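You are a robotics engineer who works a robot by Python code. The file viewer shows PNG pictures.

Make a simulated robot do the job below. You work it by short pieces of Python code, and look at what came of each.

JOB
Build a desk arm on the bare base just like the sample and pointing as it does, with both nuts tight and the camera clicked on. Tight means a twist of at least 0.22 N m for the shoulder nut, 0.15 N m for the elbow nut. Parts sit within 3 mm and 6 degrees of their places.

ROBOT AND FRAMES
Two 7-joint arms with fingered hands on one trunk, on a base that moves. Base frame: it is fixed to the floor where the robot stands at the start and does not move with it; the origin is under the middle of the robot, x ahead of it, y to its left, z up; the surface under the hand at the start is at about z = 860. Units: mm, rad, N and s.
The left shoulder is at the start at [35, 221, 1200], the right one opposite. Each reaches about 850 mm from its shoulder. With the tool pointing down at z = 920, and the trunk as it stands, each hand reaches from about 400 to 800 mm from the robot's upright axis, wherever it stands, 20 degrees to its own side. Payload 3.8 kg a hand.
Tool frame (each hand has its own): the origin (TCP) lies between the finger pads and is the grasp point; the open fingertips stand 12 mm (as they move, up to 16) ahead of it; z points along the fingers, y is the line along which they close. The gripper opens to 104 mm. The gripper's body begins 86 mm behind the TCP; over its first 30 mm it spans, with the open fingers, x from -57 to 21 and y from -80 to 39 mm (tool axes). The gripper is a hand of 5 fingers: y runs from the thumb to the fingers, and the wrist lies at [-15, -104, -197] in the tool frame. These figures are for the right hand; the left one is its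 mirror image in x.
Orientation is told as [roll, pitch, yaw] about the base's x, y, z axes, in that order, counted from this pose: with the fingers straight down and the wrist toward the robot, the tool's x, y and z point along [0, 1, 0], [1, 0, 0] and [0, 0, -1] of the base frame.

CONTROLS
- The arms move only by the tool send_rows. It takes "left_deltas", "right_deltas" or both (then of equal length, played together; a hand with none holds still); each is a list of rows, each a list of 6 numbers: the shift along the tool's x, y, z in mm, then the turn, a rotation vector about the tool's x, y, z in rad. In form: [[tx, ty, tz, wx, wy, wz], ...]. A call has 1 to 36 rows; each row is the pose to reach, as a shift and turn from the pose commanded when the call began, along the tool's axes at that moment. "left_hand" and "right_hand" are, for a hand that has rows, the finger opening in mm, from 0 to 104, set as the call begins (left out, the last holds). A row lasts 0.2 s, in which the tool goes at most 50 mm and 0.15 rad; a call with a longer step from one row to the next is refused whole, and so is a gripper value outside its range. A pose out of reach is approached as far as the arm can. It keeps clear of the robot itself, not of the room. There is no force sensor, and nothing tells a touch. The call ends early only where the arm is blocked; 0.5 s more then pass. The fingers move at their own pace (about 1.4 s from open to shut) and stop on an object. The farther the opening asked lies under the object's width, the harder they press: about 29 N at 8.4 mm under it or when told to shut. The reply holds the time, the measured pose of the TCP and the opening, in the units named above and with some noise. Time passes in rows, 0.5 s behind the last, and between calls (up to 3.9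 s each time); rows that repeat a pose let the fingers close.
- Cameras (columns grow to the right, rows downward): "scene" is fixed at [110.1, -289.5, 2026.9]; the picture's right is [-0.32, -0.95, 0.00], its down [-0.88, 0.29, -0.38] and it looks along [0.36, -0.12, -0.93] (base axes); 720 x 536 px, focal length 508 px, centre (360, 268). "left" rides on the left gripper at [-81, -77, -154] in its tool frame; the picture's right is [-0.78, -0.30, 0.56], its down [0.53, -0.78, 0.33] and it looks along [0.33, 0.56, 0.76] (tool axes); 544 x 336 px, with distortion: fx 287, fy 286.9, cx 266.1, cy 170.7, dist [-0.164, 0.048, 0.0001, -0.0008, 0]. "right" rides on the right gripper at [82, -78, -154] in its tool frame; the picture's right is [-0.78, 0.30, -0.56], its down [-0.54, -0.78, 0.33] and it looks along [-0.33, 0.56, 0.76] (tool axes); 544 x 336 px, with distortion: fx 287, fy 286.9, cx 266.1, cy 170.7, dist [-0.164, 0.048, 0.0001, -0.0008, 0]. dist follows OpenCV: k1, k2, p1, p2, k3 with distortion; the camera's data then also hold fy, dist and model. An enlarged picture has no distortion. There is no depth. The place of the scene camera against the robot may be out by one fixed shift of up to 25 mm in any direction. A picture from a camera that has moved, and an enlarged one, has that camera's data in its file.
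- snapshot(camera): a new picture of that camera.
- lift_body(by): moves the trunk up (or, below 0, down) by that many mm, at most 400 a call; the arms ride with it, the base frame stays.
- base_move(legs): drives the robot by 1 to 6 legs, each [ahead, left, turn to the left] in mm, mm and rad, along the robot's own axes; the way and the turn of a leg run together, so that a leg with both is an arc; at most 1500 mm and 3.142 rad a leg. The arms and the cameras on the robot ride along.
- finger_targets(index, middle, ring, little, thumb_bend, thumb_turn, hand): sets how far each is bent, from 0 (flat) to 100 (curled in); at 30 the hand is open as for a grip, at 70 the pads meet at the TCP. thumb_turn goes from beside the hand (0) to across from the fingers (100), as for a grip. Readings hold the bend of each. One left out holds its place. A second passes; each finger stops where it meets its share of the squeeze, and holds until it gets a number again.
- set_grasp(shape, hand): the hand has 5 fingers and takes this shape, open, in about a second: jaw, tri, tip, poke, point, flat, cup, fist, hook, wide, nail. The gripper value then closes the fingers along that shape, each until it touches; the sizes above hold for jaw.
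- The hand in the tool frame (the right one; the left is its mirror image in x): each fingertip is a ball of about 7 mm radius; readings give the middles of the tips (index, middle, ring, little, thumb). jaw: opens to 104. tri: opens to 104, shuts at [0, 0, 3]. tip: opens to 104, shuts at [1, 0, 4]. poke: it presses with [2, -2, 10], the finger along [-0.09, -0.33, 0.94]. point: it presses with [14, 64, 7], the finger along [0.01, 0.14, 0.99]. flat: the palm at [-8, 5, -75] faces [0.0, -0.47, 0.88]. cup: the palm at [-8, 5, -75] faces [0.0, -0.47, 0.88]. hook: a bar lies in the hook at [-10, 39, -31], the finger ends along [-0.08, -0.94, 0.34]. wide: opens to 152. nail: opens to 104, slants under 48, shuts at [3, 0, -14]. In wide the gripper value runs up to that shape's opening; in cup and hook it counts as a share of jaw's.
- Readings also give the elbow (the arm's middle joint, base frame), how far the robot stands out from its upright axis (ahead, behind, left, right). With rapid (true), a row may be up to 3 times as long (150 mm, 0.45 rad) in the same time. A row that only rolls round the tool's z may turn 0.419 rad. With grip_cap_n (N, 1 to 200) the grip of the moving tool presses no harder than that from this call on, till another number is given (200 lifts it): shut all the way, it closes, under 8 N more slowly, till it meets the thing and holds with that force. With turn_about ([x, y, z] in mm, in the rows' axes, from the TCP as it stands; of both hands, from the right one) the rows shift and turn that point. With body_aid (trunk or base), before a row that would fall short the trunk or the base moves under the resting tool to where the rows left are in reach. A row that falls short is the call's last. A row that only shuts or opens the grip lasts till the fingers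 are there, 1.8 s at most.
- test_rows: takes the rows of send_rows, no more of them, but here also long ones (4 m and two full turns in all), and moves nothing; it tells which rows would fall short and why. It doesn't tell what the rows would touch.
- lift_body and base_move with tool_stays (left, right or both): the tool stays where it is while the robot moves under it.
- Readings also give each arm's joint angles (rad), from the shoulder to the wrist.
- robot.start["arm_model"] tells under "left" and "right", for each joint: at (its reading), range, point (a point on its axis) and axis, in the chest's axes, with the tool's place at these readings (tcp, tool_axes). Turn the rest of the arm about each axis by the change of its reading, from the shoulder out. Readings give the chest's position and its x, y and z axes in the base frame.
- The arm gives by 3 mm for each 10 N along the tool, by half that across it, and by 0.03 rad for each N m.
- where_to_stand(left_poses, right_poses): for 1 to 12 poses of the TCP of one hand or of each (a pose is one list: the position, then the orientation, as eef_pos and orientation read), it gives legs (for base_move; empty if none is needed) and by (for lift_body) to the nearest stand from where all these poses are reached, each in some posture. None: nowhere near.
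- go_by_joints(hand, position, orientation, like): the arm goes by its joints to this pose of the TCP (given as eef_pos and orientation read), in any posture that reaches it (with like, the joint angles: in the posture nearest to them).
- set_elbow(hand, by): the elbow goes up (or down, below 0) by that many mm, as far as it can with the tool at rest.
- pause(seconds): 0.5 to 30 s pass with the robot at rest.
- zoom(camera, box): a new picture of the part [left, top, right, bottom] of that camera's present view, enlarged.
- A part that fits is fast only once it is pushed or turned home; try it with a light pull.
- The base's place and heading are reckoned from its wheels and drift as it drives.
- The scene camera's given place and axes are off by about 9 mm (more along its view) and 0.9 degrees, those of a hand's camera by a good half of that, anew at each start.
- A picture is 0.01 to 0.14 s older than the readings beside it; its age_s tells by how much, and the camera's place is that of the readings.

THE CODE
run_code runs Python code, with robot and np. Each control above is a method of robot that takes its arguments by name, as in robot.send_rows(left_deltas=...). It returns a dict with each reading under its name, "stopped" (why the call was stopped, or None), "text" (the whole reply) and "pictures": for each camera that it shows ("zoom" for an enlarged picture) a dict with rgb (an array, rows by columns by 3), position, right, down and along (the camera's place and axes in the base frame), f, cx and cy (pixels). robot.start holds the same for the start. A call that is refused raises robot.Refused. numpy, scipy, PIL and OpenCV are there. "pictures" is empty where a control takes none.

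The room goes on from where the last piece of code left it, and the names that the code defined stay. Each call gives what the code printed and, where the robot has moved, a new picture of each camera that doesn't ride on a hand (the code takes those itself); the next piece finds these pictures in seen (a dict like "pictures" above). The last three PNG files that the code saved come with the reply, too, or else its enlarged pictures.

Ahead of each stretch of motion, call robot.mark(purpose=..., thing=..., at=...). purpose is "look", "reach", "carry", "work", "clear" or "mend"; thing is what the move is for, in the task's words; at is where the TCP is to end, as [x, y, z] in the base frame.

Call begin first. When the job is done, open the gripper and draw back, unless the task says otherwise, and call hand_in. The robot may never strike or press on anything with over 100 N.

Request:
begin()

```text
The code runs in /workdir/runs/start0.
time_s: 0.0
left_eef_pos: [519.5, 34.1, 1128.5]
left_orientation: [-0.001, -0.001, -0.001]
left_gripper_width: 103.6
left_shape: jaw
left_bend: [30.0, 30.0, 30.0, 30.0, 30.0, 97.0]
left_fingertips: [[-6.7, 58.2, 2.4], [11.3, 59.1, 3.8], [28.3, 59.7, 0.2], [43.0, 56.7, -19.2], [0.1, -59.2, 2.6]]
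left_joint angles: [1.515, 0.443, -1.042, 1.792, 0.899, -1.805, 1.075]
left_elbow: [310.5, 324.5, 1175.7]
right_eef_pos: [428.0, -414.2, 1196.7]
right_orientation: [0.0, -0.001, 0.0]
right_gripper_width: 103.4
right_shape: jaw
right_bend: [30.0, 30.0, 30.0, 30.0, 30.0, 97.0]
right_fingertips: [[5.8, 58.7, 3.1], [-10.6, 59.2, 4.7], [-27.5, 59.2, -0.1], [-42.8, 57.6, -18.4], [-0.2, -58.4, 2.0]]
right_joint angles: [0.777, 1.237, 0.101, 1.92, 1.3, -1.815, 0.305]
right_elbow: [117.8, -496.9, 1146.5]
trunk travel left (down, up): [-275.0, 181.0]
robot x, y, heading: [-3.3, -0.4, -0.004]
stands out: [594.0, 320.0, 395.0, 569.0]
chest position: [-5.4, -0.3, 1202.4]
chest axes: [[0.9961, 0.0, -0.088], [0.0, 1.0, 0.0001], [0.088, -0.0001, 0.9961]]
at 0 s; pictures: scene
```

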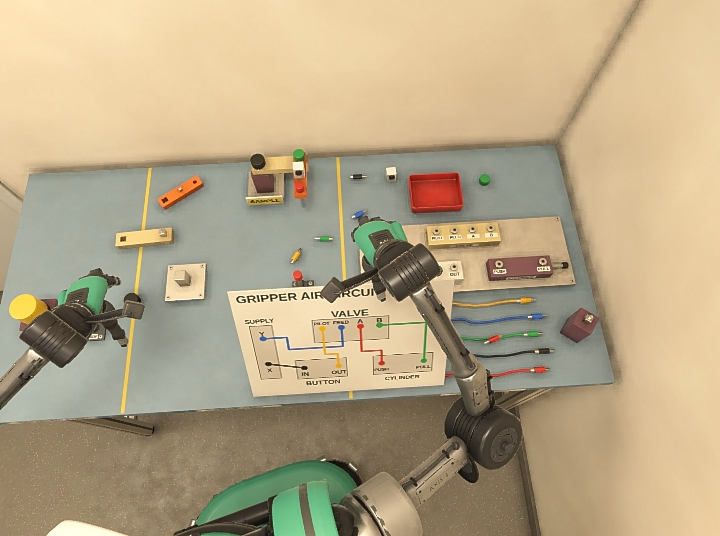

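```python
import json
print(robot.start.keys())
for k,v in robot.start.items():
    if k not in ('pictures','text'): print(k, v)
p=robot.start['pictures']['scene']
print({k:v for k,v in p.items() if k!='rgb'})
z1=robot.zoom(camera='scene', box=[225,135,345,225])
z2=robot.zoom(camera='scene', box=[100,165,220,255])
z3=robot.zoom(camera='scene', box=[110,235,230,325])
```

```text
dict_keys(['stopped', 'text', 'time_s', 'left_eef_pos', 'left_orientation', 'left_gripper_width', 'left_shape', 'left_bend', 'left_fingertips', 'left_joint angles', 'left_elbow', 'right_eef_pos', 'right_orientation', 'right_gripper_width', 'right_shape', 'right_bend', 'right_fingertips', 'right_joint angles', 'right_elbow', 'trunk travel left (down, up)', 'robot x, y, heading', 'stands out', 'chest position', 'chest axes', 'pictures', 'arm_model'])
stopped None
time_s 0.0
left_eef_pos [519.5, 34.1, 1128.5]
left_orientation [-0.001, -0.001, -0.001]
left_gripper_width 103.6
left_shape jaw
left_bend [30.0, 30.0, 30.0, 30.0, 30.0, 97.0]
left_fingertips [[-6.7, 58.2, 2.4], [11.3, 59.1, 3.8], [28.3, 59.7, 0.2], [43.0, 56.7, -19.2], [0.1, -59.2, 2.6]]
left_joint angles [1.515, 0.443, -1.042, 1.792, 0.899, -1.805, 1.075]
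left_elbow [310.5, 324.5, 1175.7]
right_eef_pos [428.0, -414.2, 1196.7]
right_orientation [0.0, -0.001, 0.0]
right_gripper_width 103.4
right_shape jaw
right_bend [30.0, 30.0, 30.0, 30.0, 30.0, 97.0]
right_fingertips [[5.8, 58.7, 3.1], [-10.6, 59.2, 4.7], [-27.5, 59.2, -0.1], [-42.8, 57.6, -18.4], [-0.2, -58.4, 2.0]]
right_joint angles [0.777, 1.237, 0.101, 1.92, 1.3, -1.815, 0.305]
right_elbow [117.8, -496.9, 1146.5]
trunk travel left (down, up) [-275.0, 181.0]
robot x, y, heading [-3.3, -0.4, -0.004]
stands out [594.0, 320.0, 395.0, 569.0]
chest position [-5.4, -0.3, 1202.4]
chest axes [[0.9961, 0.0, -0.088], [0.0, 1.0, 0.0001], [0.088, -0.0001, 0.9961]]
arm_model {'left': {'at': [1.51477, 0.44262, -1.04179, 1.79298, 0.89919, -1.80519, 1.0753], 'range': [[-1.15192, 2.96706], [-0.40143, 2.56563], [-2.56563, 2.56563], [0.03491, 2.51327], [-2.86234, 2.86234], [-2.00713, 2.00713], [-3.00197, 3.00197]], 'point': [[39.7, 152.2, 0.2], [39.7, 221.2, 0.2], [118.8, 258.7, -4.2], [314.9, 323.2, -0.2], [363.4, 240.7, 52.1], [405.5, 49.9, 159.7], [442.3, 49.9, 118.9]], 'axis': [[0.0, -1.0, 0.0001], [0.0559, 0.0001, 0.9984], [-0.9023, -0.4282, 0.0505], [0.1675, -0.4561, -0.874], [-0.1887, 0.8553, -0.4825], [-0.6533, -0.4762, -0.5886], [-0.6694, -0.0001, 0.7429]], 'slides': [False, False, False, False, False, False, False], 'tcp': [526.8, 34.9, -27.6], 'tool_axes': [[-0.0007, 1.0, -0.0005], [0.9962, 0.0007, 0.0875], [0.0875, -0.0005, -0.9962]]}, 'right': {'at': [0.7765, 1.23779, 0.1014, 1.91969, 1.3001, -1.81497, 0.30508], 'range': [[-1.15192, 2.96706], [-0.40143, 2.56563], [-2.56563, 2.56563], [0.03491, 2.51327], [-2.86234, 2.86234], [-2.00713, 2.00713], [-3.00197, 3.00197]], 'point': [[39.7, -152.0, 0.3], [39.7, -221.0, 0.3], [59.8, -303.8, -20.2], [125.6, -498.0, -45.1], [193.6, -493.9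, 40.0], [310.8, -428.8, 218.2], [347.6, -428.8, 177.4]], 'axis': [[0.0, -1.0, 0.0001], [-0.7132, -0.0001, -0.7009], [0.2291, -0.9451, -0.233], [-0.7313, -0.3251, 0.5996], [0.5254, 0.292, 0.7992], [0.2236, -0.9536, 0.2014], [0.6695, 0.0001, -0.7428]], 'slides': [False, False, False, False, False, False, False], 'tcp': [432.1, -413.8, 30.9], 'tool_axes': [[-0.0005, 1.0, -0.0003], [0.9961, 0.0005, 0.0877], [0.0877, -0.0003, -0.9961]]}}
{'position': array([ 110.1, -289.5, 2026.9]), 'right': array([-0.3176, -0.9482,  0.    ]), 'down': array([-0.8781,  0.2941, -0.3773]), 'along': array([ 0.3578, -0.1198, -0.9261]), 'f': 508.0, 'cx': 360.0, 'cy': 268.0, 'age_s': 0.073}
at 0 s; pictures: 002_zoom.png, 003_zoom.png, 004_zoom.png
```

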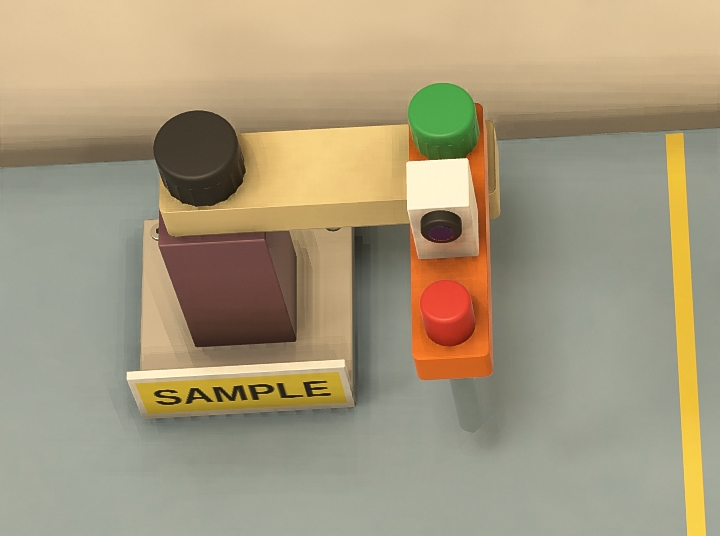

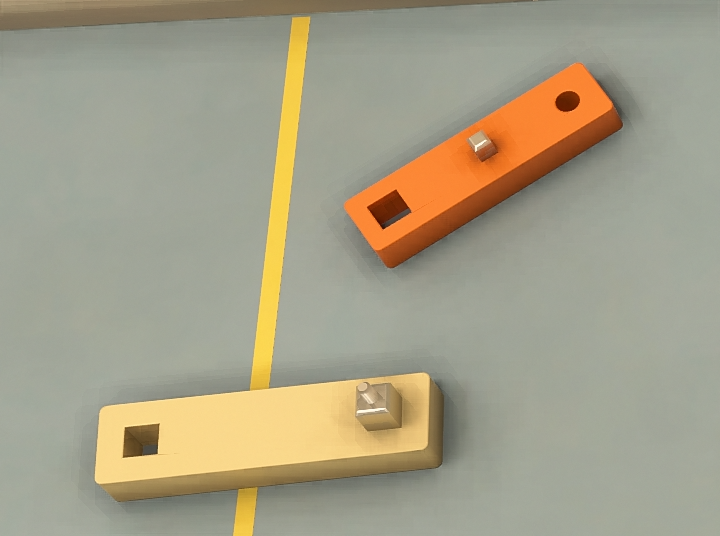

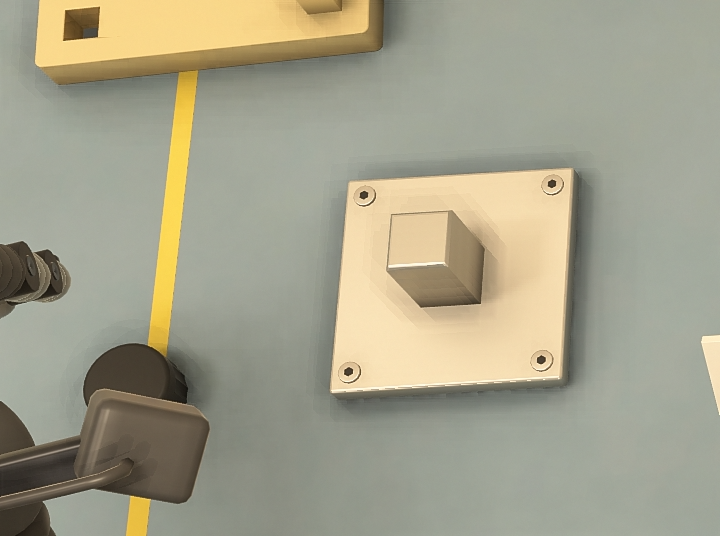

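```python
z4=robot.zoom(camera='scene', box=[335,140,515,274])
z5=robot.zoom(camera='scene', box=[500,270,620,360])
z6=robot.zoom(camera='scene', box=[0,250,160,370])
```

```text
at 0 s; pictures: 005_zoom.png, 006_zoom.png, 007_zoom.png
```

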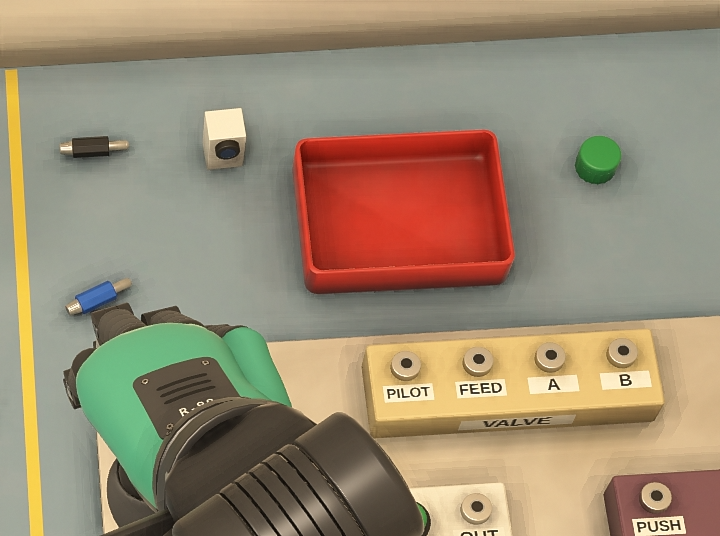

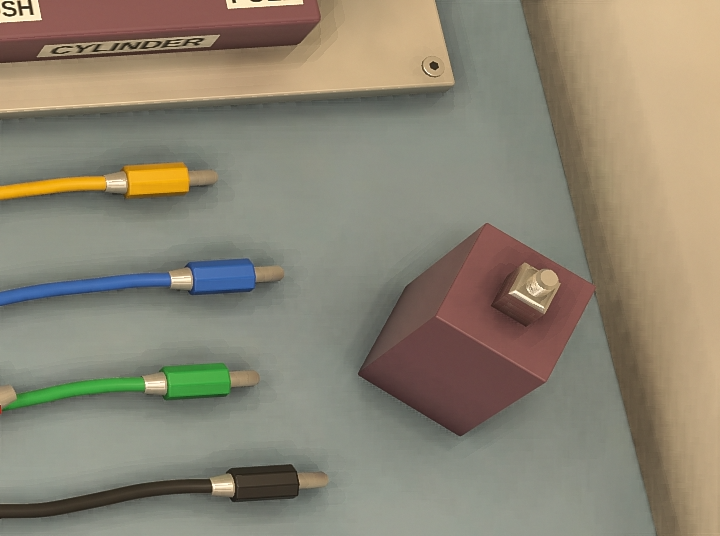

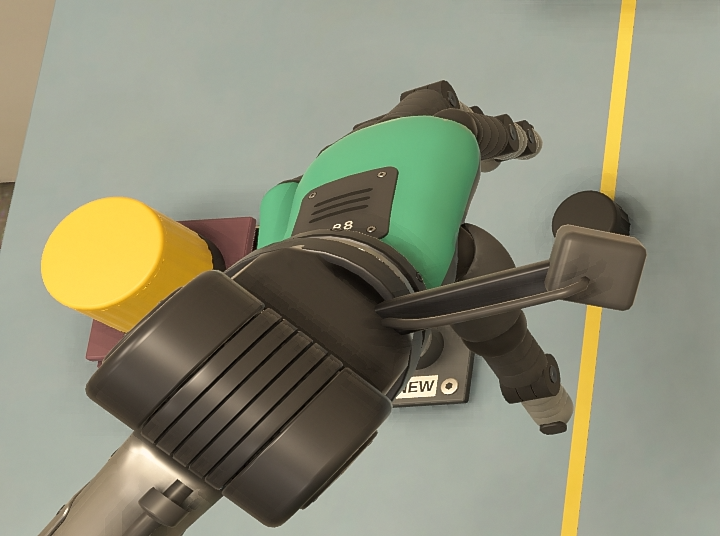

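```python
from PIL import Image
z7=robot.zoom(camera='scene', box=[265,200,385,290])
Image.fromarray(z7['pictures']['zoom']['rgb']).save('a.png')
l=robot.snapshot(camera='left'); r=robot.snapshot(camera='right')
print(l['pictures'].keys())
Image.fromarray(l['pictures']['left']['rgb']).resize((1088,672),Image.LANCZOS).save('l.png')
Image.fromarray(r['pictures']['right']['rgb']).resize((1088,672),Image.LANCZOS).save('r.png')
print({k:v for k,v in l['pictures']['left'].items() if k!='rgb'})
print({k:v for k,v in r['pictures']['right'].items() if k!='rgb'})
print({k:v for k,v in z7['pictures']['zoom'].items() if k!='rgb'})
```

```text
dict_keys(['left'])
{'position': array([ 441.7,  -47.8, 1283.2]), 'right': array([-0.2964, -0.777 , -0.5554]), 'down': array([-0.7767,  0.5345, -0.3334]), 'along': array([ 0.5559,  0.3326, -0.7618]), 'f': 287.0, 'cx': 266.1, 'cy': 170.7, 'fy': 286.9, 'dist': array([-1.64e-01,  4.80e-02,  1.00e-04, -8.00e-04,  0.00e+00]), 'model': 'radial', 'age_s': 0.024}
{'position': array([ 351.3, -331.8, 1349.5]), 'right': array([ 0.297 , -0.7755,  0.5571]), 'down': array([-0.7763, -0.5358, -0.332 ]), 'along': array([ 0.556 , -0.3339, -0.7612]), 'f': 287.0, 'cx': 266.1, 'cy': 170.7, 'fy': 286.9, 'dist': array([-1.64e-01,  4.80e-02,  1.00e-04, -8.00e-04,  0.00e+00]), 'model': 'radial', 'age_s': 0.023}
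{'position': array([ 110.1, -289.5, 2026.9]), 'right': array([-0.3176, -0.9482,  0.    ]), 'down': array([-0.8781,  0.2941, -0.3773]), 'along': array([ 0.3578, -0.1198, -0.9261]), 'f': 3025.7, 'cx': 568.4, 'cy': 405.0, 'age_s': 0.073}
at 0 s; pictures: a.png, l.png, r.png
```

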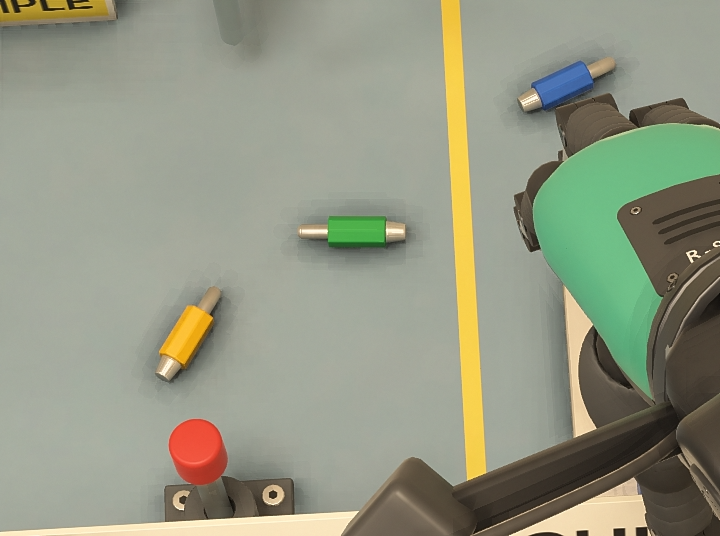

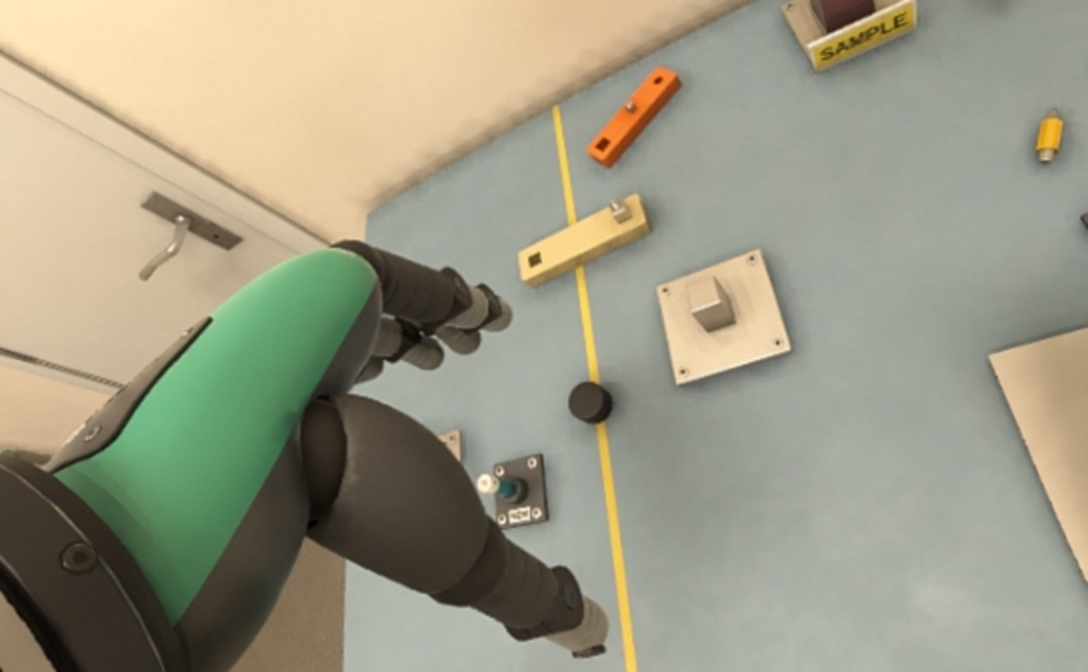

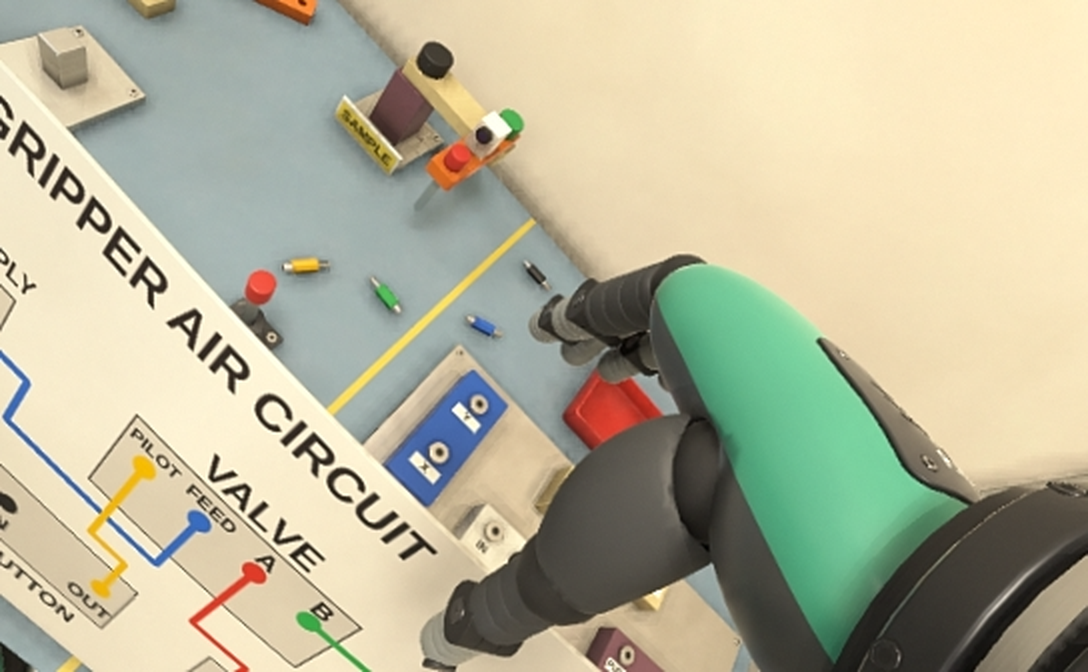

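```python
import cv2
def zoom(cam,box,name=None):
    z=robot.zoom(camera=cam,box=box)['pictures']['zoom']
    if name: Image.fromarray(z['rgb']).save(name)
    return z
R_sample=zoom('right',[150,10,290,115],'a.png')
R_pen=zoom('right',[90,110,200,190],'b.png')
R_base=zoom('right',[0,0,110,80],'c.png')
for z in (R_sample,R_pen,R_base): print(z['rgb'].shape,{k:v for k,v in z.items() if k!='rgb'})
```

```text
(333, 544, 3) {'position': array([ 351.3, -331.8, 1349.5]), 'right': array([ 0.297 , -0.7755,  0.5571]), 'down': array([-0.7763, -0.5358, -0.332 ]), 'along': array([ 0.556 , -0.3339, -0.7612]), 'f': 810.4, 'cx': 413.4, 'cy': 491.3, 'age_s': 0.023}
(333, 544, 3) {'position': array([ 351.3, -331.8, 1349.5]), 'right': array([ 0.297 , -0.7755,  0.5571]), 'down': array([-0.7763, -0.5358, -0.332 ]), 'along': array([ 0.556 , -0.3339, -0.7612]), 'f': 1116.2, 'cx': 768.5, 'cy': 252.9, 'age_s': 0.023}
(333, 544, 3) {'position': array([ 351.3, -331.8, 1349.5]), 'right': array([ 0.297 , -0.7755,  0.5571]), 'down': array([-0.7763, -0.5358, -0.332 ]), 'along': array([ 0.556 , -0.3339, -0.7612]), 'f': 943.0, 'cx': 1052.1, 'cy': 651.0, 'age_s': 0.023}
at 0 s; pictures: a.png, b.png, c.png
```

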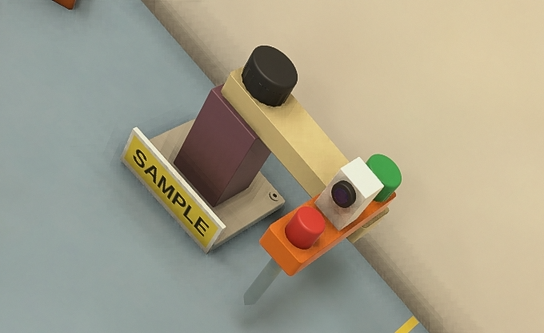

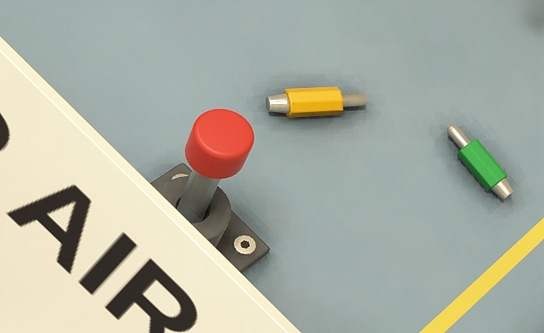

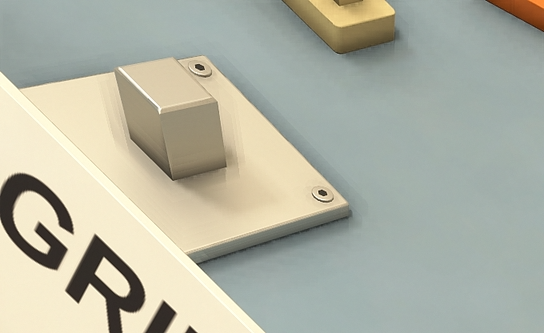

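```python
L_base=zoom('left',[275,110,415,215],'a.png')
L_links=zoom('left',[235,25,375,150],'b.png')
L_new=zoom('left',[205,175,325,275],'c.png')
for z in (L_base,L_links,L_new): print(z['rgb'].shape,{k:v for k,v in z.items() if k!='rgb'})
```

```text
(333, 544, 3) {'position': array([ 441.7,  -47.8, 1283.2]), 'right': array([-0.2964, -0.777 , -0.5554]), 'down': array([-0.7767,  0.5345, -0.3334]), 'along': array([ 0.5559,  0.3326, -0.7618]), 'f': 863.0, 'cx': 22.1, 'cy': 192.7, 'age_s': 0.024}
(333, 544, 3) {'position': array([ 441.7,  -47.8, 1283.2]), 'right': array([-0.2964, -0.777 , -0.5554]), 'down': array([-0.7767,  0.5345, -0.3334]), 'along': array([ 0.5559,  0.3326, -0.7618]), 'f': 705.9, 'cx': 168.3, 'cy': 383.8, 'age_s': 0.024}
(333, 544, 3) {'position': array([ 441.7,  -47.8, 1283.2]), 'right': array([-0.2964, -0.777 , -0.5554]), 'down': array([-0.7767,  0.5345, -0.3334]), 'along': array([ 0.5559,  0.3326, -0.7618]), 'f': 926.4, 'cx': 275.4, 'cy': -14.0, 'age_s': 0.024}
at 0 s; pictures: a.png, b.png, c.png
```

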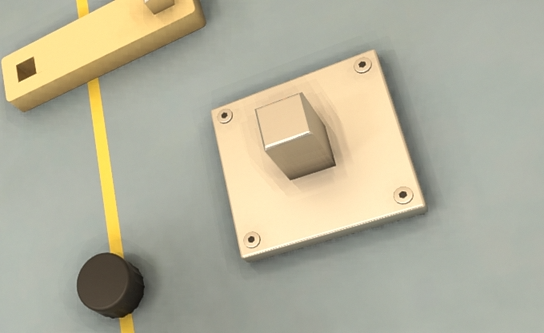

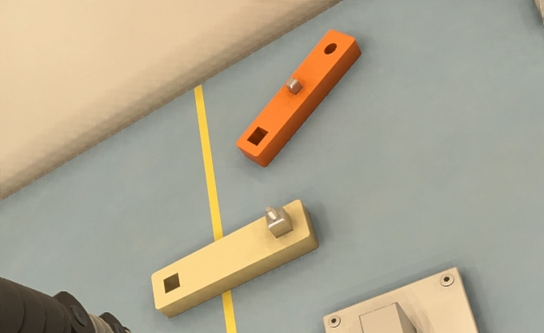

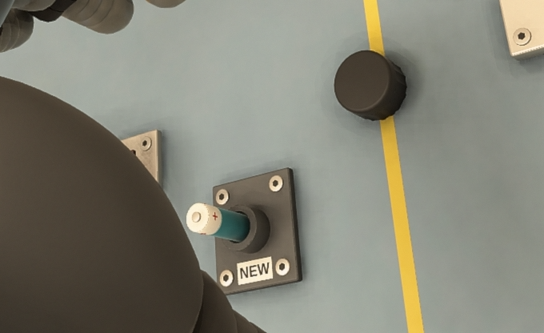

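```python
S_sample=z1['pictures']['zoom'];S_links=z2['pictures']['zoom'];S_base=z3['pictures']['zoom']
S_cam=z4['pictures']['zoom'];S_col=z5['pictures']['zoom'];S_left=z6['pictures']['zoom'];S_pen=z7['pictures']['zoom']
S0=robot.start['pictures']['scene']
np.set_printoptions(precision=1,suppress=True,linewidth=150)
def ray(p,uv):
    u,v=uv
    if 'dist' in p:
        K=np.array([[p['f'],0,p['cx']],[0,p['fy'],p['cy']],[0,0,1]])
        x,y=cv2.undistortPoints(np.array([[[u,v]]],float),K,np.array(p['dist'])).ravel()
    else:
        x=(u-p['cx'])/p['f'];y=(v-p['cy'])/p['f']
    d=x*np.array(p['right'])+y*np.array(p['down'])+np.array(p['along'])
    return np.array(p['position'],float),d/np.linalg.norm(d)
def onz(p,uv,z):
    o,d=ray(p,uv); return o+d*(z-o[2])/d[2]
def tri(*obs):
    A=np.zeros((3,3));b=np.zeros(3);rs=[]
    for p,uv in obs:
        o,d=ray(p,uv);M=np.eye(3)-np.outer(d,d);A+=M;b+=M@o;rs.append((o,M))
    x=np.linalg.solve(A,b)
    return x,np.array([np.linalg.norm(M@(x-o)) for o,M in rs])
def proj(p,X):
    X=np.atleast_2d(np.array(X,float))-np.array(p['position'])
    x=X@np.array(p['right']);y=X@np.array(p['down']);z=X@np.array(p['along'])
    x=x/z;y=y/z
    if 'dist' in p:
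        k1,k2,p1,p2,k3=p['dist'];r2=x*x+y*y;g=1+k1*r2+k2*r2*r2
        x,y=x*g+2*p1*x*y+p2*(r2+2*x*x),y*g+p1*(r2+2*y*y)+2*p2*x*y
    return np.stack([x*p['f']+p['cx'],y*p.get('fy',p['f'])+p['cy']],-1)
print('base screw far-left',tri((S_base,(364,195)),(L_base,(224.5,115.5)),(R_base,(200,68))))
print('base screw far-right',tri((S_base,(552,184)),(L_base,(362,65)),(R_base,(322,194))))
print('base screw near-left',tri((S_base,(349,372)),(L_base,(251.5,239.5))))
print('base screw near-right',tri((S_base,(541,360)),(L_base,(402.5,195))))
print('stud top FL',tri((S_base,(390,214)),(L_base,(256,108))))
print('stud top FR',tri((S_base,(451,211)),(L_base,(301,92))))
print('stud top NR',tri((S_base,(446,264)),(L_base,(310,133)),(R_base,(160,110))))
print('stud top NL',tri((S_base,(387,267)),(L_base,(265,149))))
print('orange hole',tri((S_links,(567,101)),(L_links,(330,48))))
print('orange sq',tri((S_links,(389,209)),(L_links,(257.5,135.5))))
print('yellow sq',tri((S_links,(141,441)),(L_links,(171.5,283))))
print('blk nut top',tri((S_left,(584,218)),(L_new,(362,82))))
print('sample blk nut top',tri((S_sample,(195,143)),(R_sample,(273,65))))
print('sample green nut top',tri((S_sample,(442,112)),(R_sample,(385,169))))
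print('sample pen top',tri((S_sample,(446,304)),(R_sample,(309,221))))
print('sample pen tip',tri((S_sample,(470,430)),(R_sample,(246,304))))
print('pen top',tri((S_pen,(195,443)),(R_pen,(223,133))))
for n,(p,uv) in dict(col=(S_col,(450,360)),cam=(S_cam,(225,160)),gn=(S_cam,(597,168))).items(): print(n,onz(p,uv,860))
for uv in [(30,172),(556,145),(613,383),(0,422),(228,292),(255,396),(445,385),(455,278)]: print(uv,onz(S0,uv,860))
```

```text
base screw far-left (array([723.8,   6.9, 838.7]), array([3.7, 4.3, 2.3]))
base screw far-right (array([700.5, -70.5, 841.7]), array([3.4, 4. , 3.2]))
base screw near-left (array([625. ,  17.8, 887.8]), array([1.9, 1.9]))
base screw near-right (array([615.7, -51.2, 864.5]), array([1.7, 1.7]))
stud top FL (array([666.7, -19.5, 924.2]), array([0.2, 0.2]))
stud top FR (array([665.1, -40.4, 915.8]), array([0.8, 0.8]))
stud top NR (array([659.2, -30.1, 883.7]), array([3.1, 3.5, 2.1]))
stud top NL (array([647.4, -13.1, 920. ]), array([0.6, 0.6]))
orange hole (array([ 928.2, -103.8,  869.4]), array([0.7, 0.7]))
orange sq (array([895.7, -20.4, 874. ]), array([1., 1.]))
yellow sq (array([811.1,  94. , 885.8]), array([1.6, 1.6]))
blk nut top (array([637.4,  92.1, 911.1]), array([1.7, 1.7]))
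sample blk nut top (array([ 893.2, -280.6,  943.4]), array([2.4, 2.4]))
sample green nut top (array([ 859.9, -383.8,  963.6]), array([3.8, 3.8]))
sample pen top (array([ 776.1, -359.4,  954.4]), array([2.7, 2.7]))
sample pen tip (array([ 782.6, -360. ,  837.9]), array([3.7, 3.7]))
pen top (array([ 573.8, -287.2,  904.1]), array([2.1, 2.1]))
col [ 248.6 -871.6  860. ]
cam [ 774.9 -600.   860. ]
gn [ 690.4 -832.8  860. ]
(30, 172) [1106.7  311.9  860. ]
(556, 145) [  736.2 -1067.9   860. ]
(613, 383) [ 111.1 -895.7  860. ]
(0, 422) [465.3 429.7 860. ]
(228, 292) [ 603.2 -115.8  860. ]
(255, 396) [ 341.1 -117.8  860. ]
(445, 385) [ 228.1 -532.2  860. ]
(455, 278) [ 461.5 -653.7  860. ]
at 0 s; pictures: none, as the robot has not moved
```

```python
S_floor=zoom('scene',[40,330,560,536],'a.png')
S_sign=zoom('scene',[215,260,475,410],'b.png')
R0=r['pictures']['right'];L0=l['pictures']['left']
S_rt=zoom('scene',[430,120,720,440],'c.png')
print(S_floor['rgb'].shape,S_sign['rgb'].shape)
```

```text
(536, 720, 3) (536, 720, 3)
at 0 s; pictures: a.png, b.png, c.png
```

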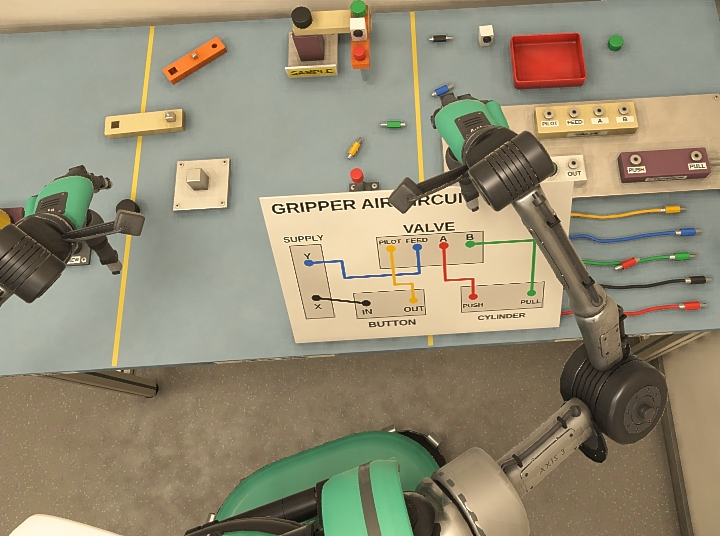

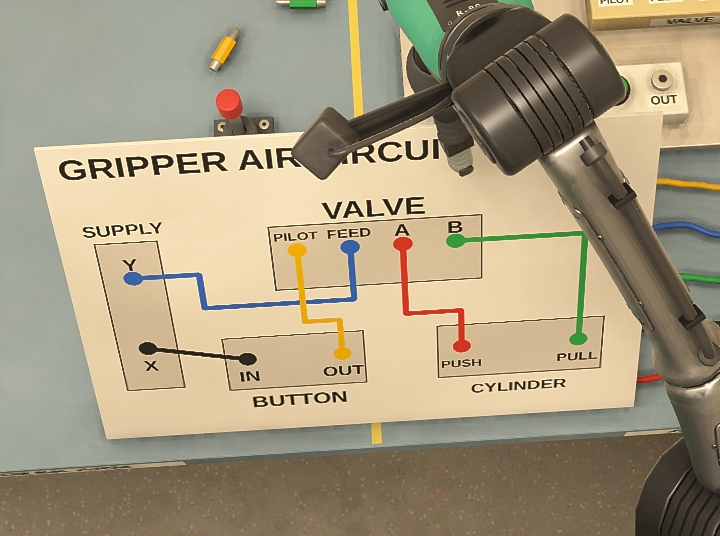

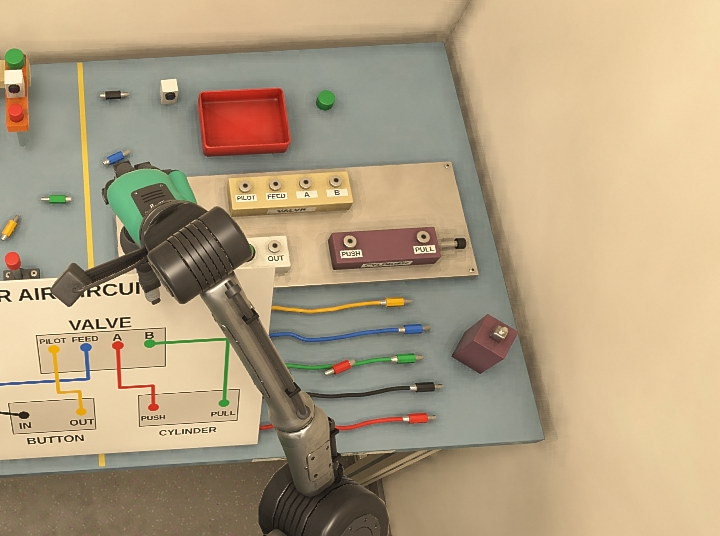

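```python
np.set_printoptions(precision=4,suppress=True,linewidth=150)
for i in range(4):
    s=robot.snapshot(camera='right')
    p=s['pictures']['right']
    print(s.keys() if i==0 else '', s.get('right_eef_pos'),s.get('right_orientation'),p['position'],p['along'],p['right'])
print(s['text'])
def Z(cam,c,w,name=None,scale=1):
    h=w*(536/720 if cam=='scene' else 336/544)
    z=robot.zoom(camera=cam,box=[int(round(c[0]-w/2)),int(round(c[1]-h/2)),int(round(c[0]+w/2)),int(round(c[1]+h/2))])['pictures']['zoom']
    if name:
        im=Image.fromarray(z['rgb'])
        if scale!=1: im=im.resize((im.width*scale,im.height*scale),Image.BICUBIC)
        im.save(name)
    return z
R_s2=Z('right',(205,50),100,'a.png',2)
R_s3=Z('right',(235,78),100,'b.png',2)
L_s=Z('left',(430,28),90,'c.png',2)
```

```text
dict_keys(['stopped', 'text', 'taken', 'pictures']) None None [ 351.3 -331.8 1349.5] [ 0.556  -0.3339 -0.7612] [ 0.297  -0.7755  0.5571]
 None None [ 351.3 -331.8 1349.5] [ 0.556  -0.3339 -0.7612] [ 0.297  -0.7755  0.5571]
 None None [ 351.3 -331.8 1349.5] [ 0.556  -0.3339 -0.7612] [ 0.297  -0.7755  0.5571]
 None None [ 351.3 -331.8 1349.5] [ 0.556  -0.3339 -0.7612] [ 0.297  -0.7755  0.5571]
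taken
at 0 s; pictures: a.png, b.png, c.png
```

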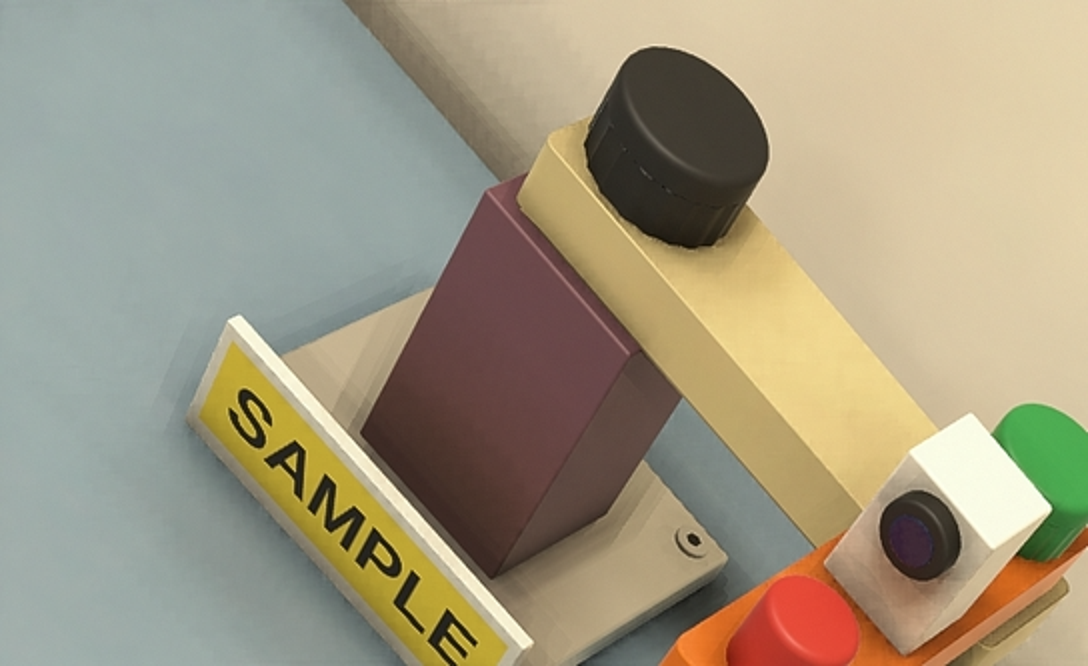

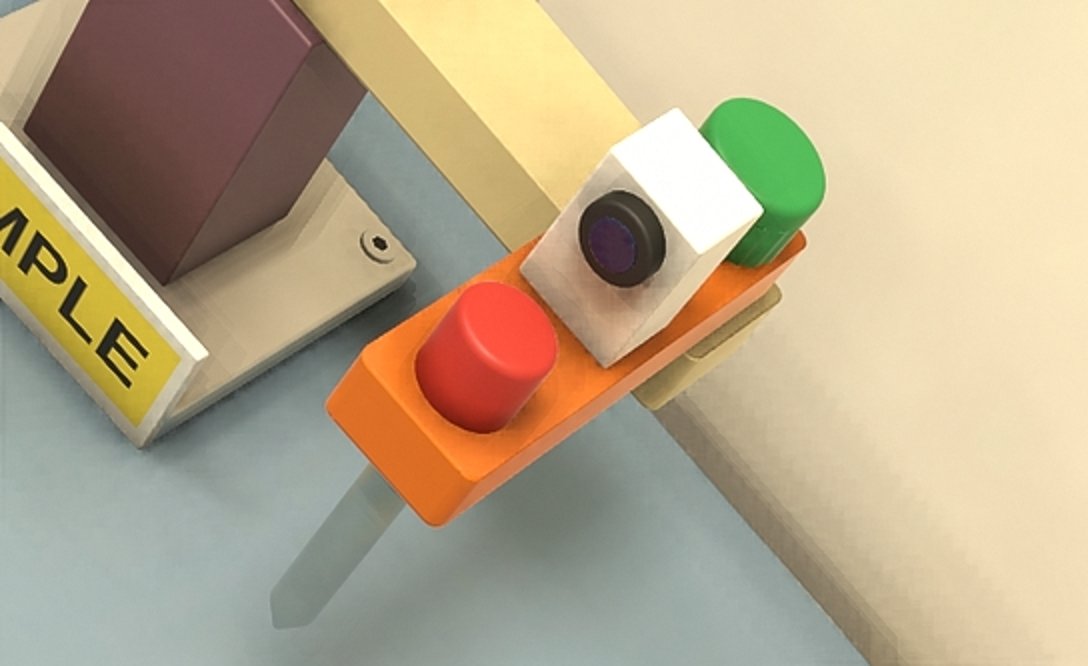

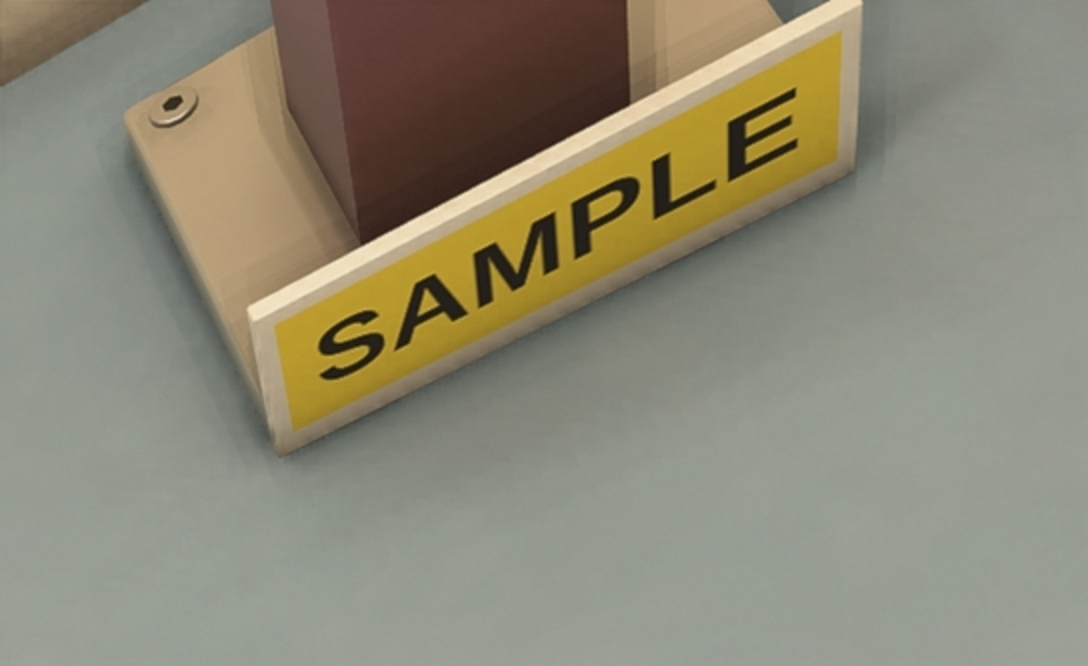

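```python
R_sign=Z('right',(100,275),200,'a.png',2)
R_mid=Z('right',(235,160),130,'b.png',2)
L_pl=Z('left',(490,120),110,'c.png',2)
```

```text
Traceback (most recent call last):
  File "code9", line 2, in <module>
    R_sign=Z('right',(100,275),200,'a.png',2)
  File "code8", line 10, in Z
    z=robot.zoom(camera=cam,box=[int(round(c[0]-w/2)),int(round(c[1]-h/2)),int(round(c[0]+w/2)),int(round(c[1]+h/2))])['pictures']['zoom']
      ~~~~~~~~~~^^^^^^^^^^^^^^^^^^^^^^^^^^^^^^^^^^^^^^^^^^^^^^^^^^^^^^^^^^^^^^^^^^^^^^^^^^^^^^^^^^^^^^^^^^^^^^^^^^^^^^
Refused: 337 is not a number from 0 to 336
at 0 s; pictures: none, as the robot has not moved
```

```python
L_b2=Z('left',(361,158),115,'a.png',2)
L_y2=Z('left',(293,120),92,'b.png',2)
L_o2=Z('left',(317,58),92,'c.png',2)
```

```text
at 0 s; pictures: a.png, b.png, c.png
```

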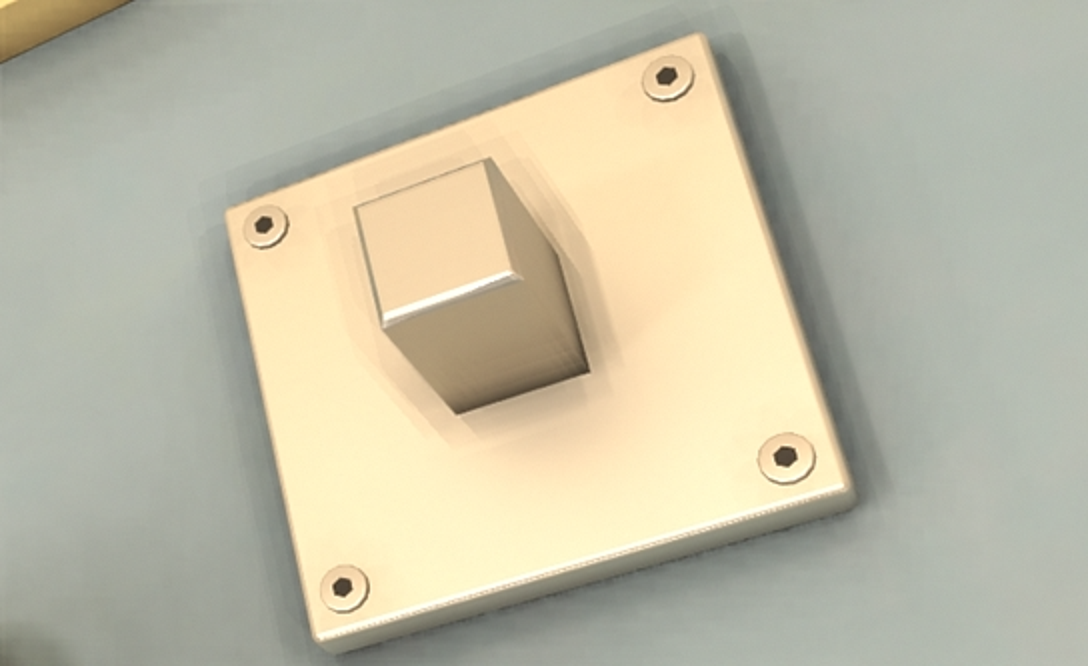

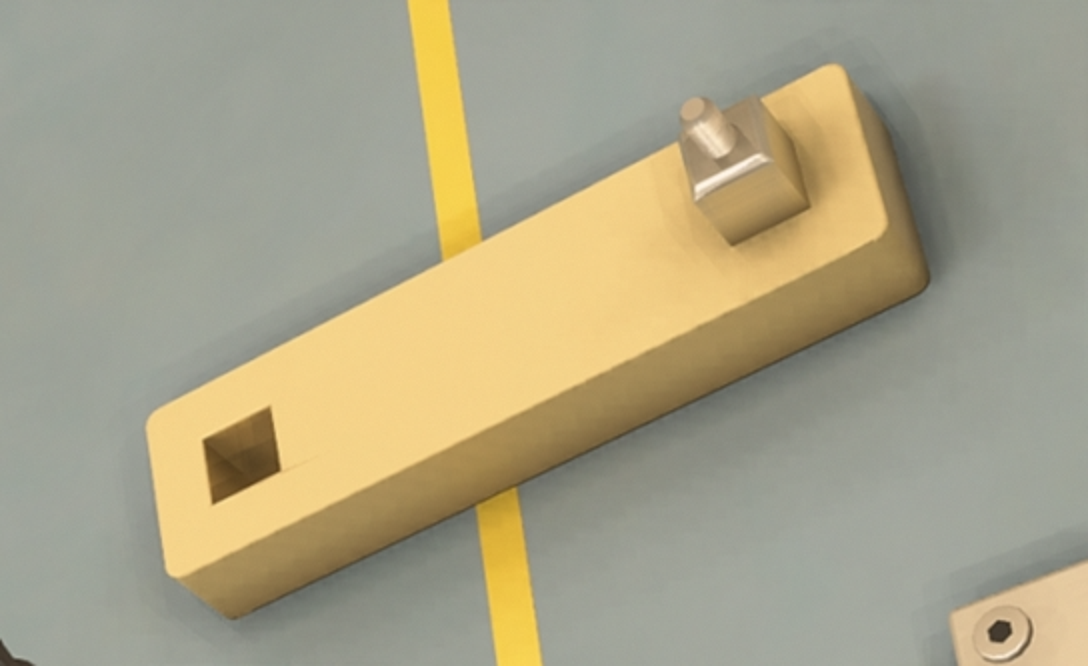

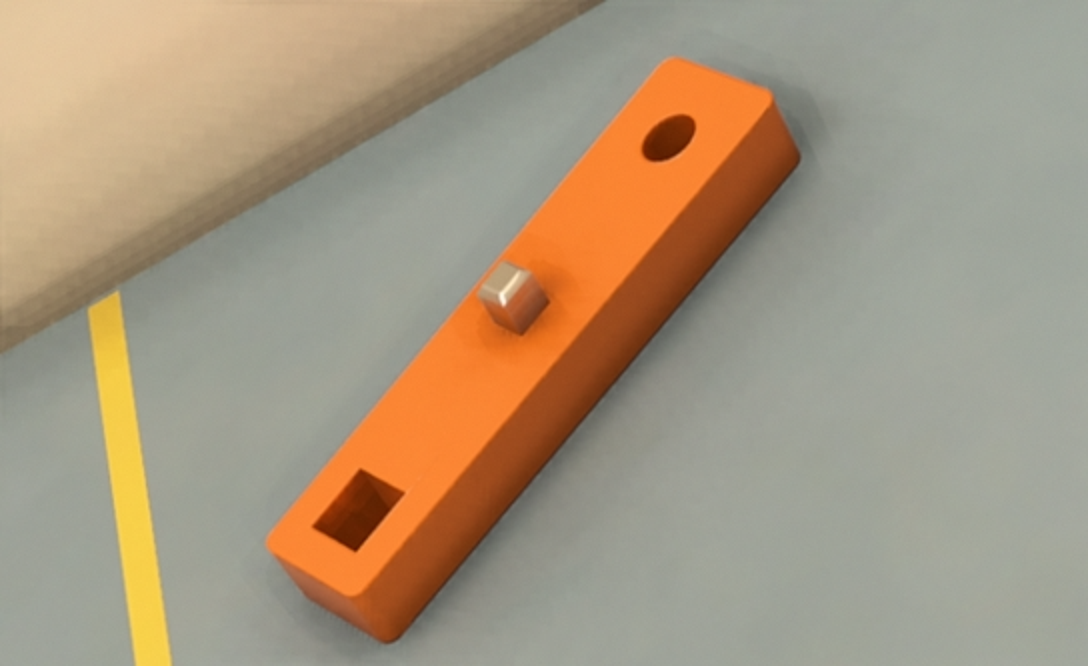

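```python
def Z(cam,c,w,name=None,scale=None):
    W,H=(720,536) if cam=='scene' else (544,336)
    if scale is None: scale=1 if cam=='scene' else 2
    h=w*H/W
    x0=int(round(min(max(c[0]-w/2,0),W-w)));y0=int(round(min(max(c[1]-h/2,0),H-h-0.5)))
    z=robot.zoom(camera=cam,box=[x0,y0,min(W,int(x0+w)),min(H,int(round(y0+h)))])['pictures']['zoom']
    z['cam']=cam
    if name:
        im=Image.fromarray(z['rgb'])
        if scale!=1: im=im.resize((im.width*scale,im.height*scale),Image.BICUBIC)
        im.save(name)
    return z
R_sign=Z('right',(100,275),200,'a.png',2)
R_mid=Z('right',(235,160),130,'b.png',2)
L_pl=Z('left',(490,120),108,'c.png',2)
```

```text
at 0 s; pictures: a.png, b.png, c.png
```

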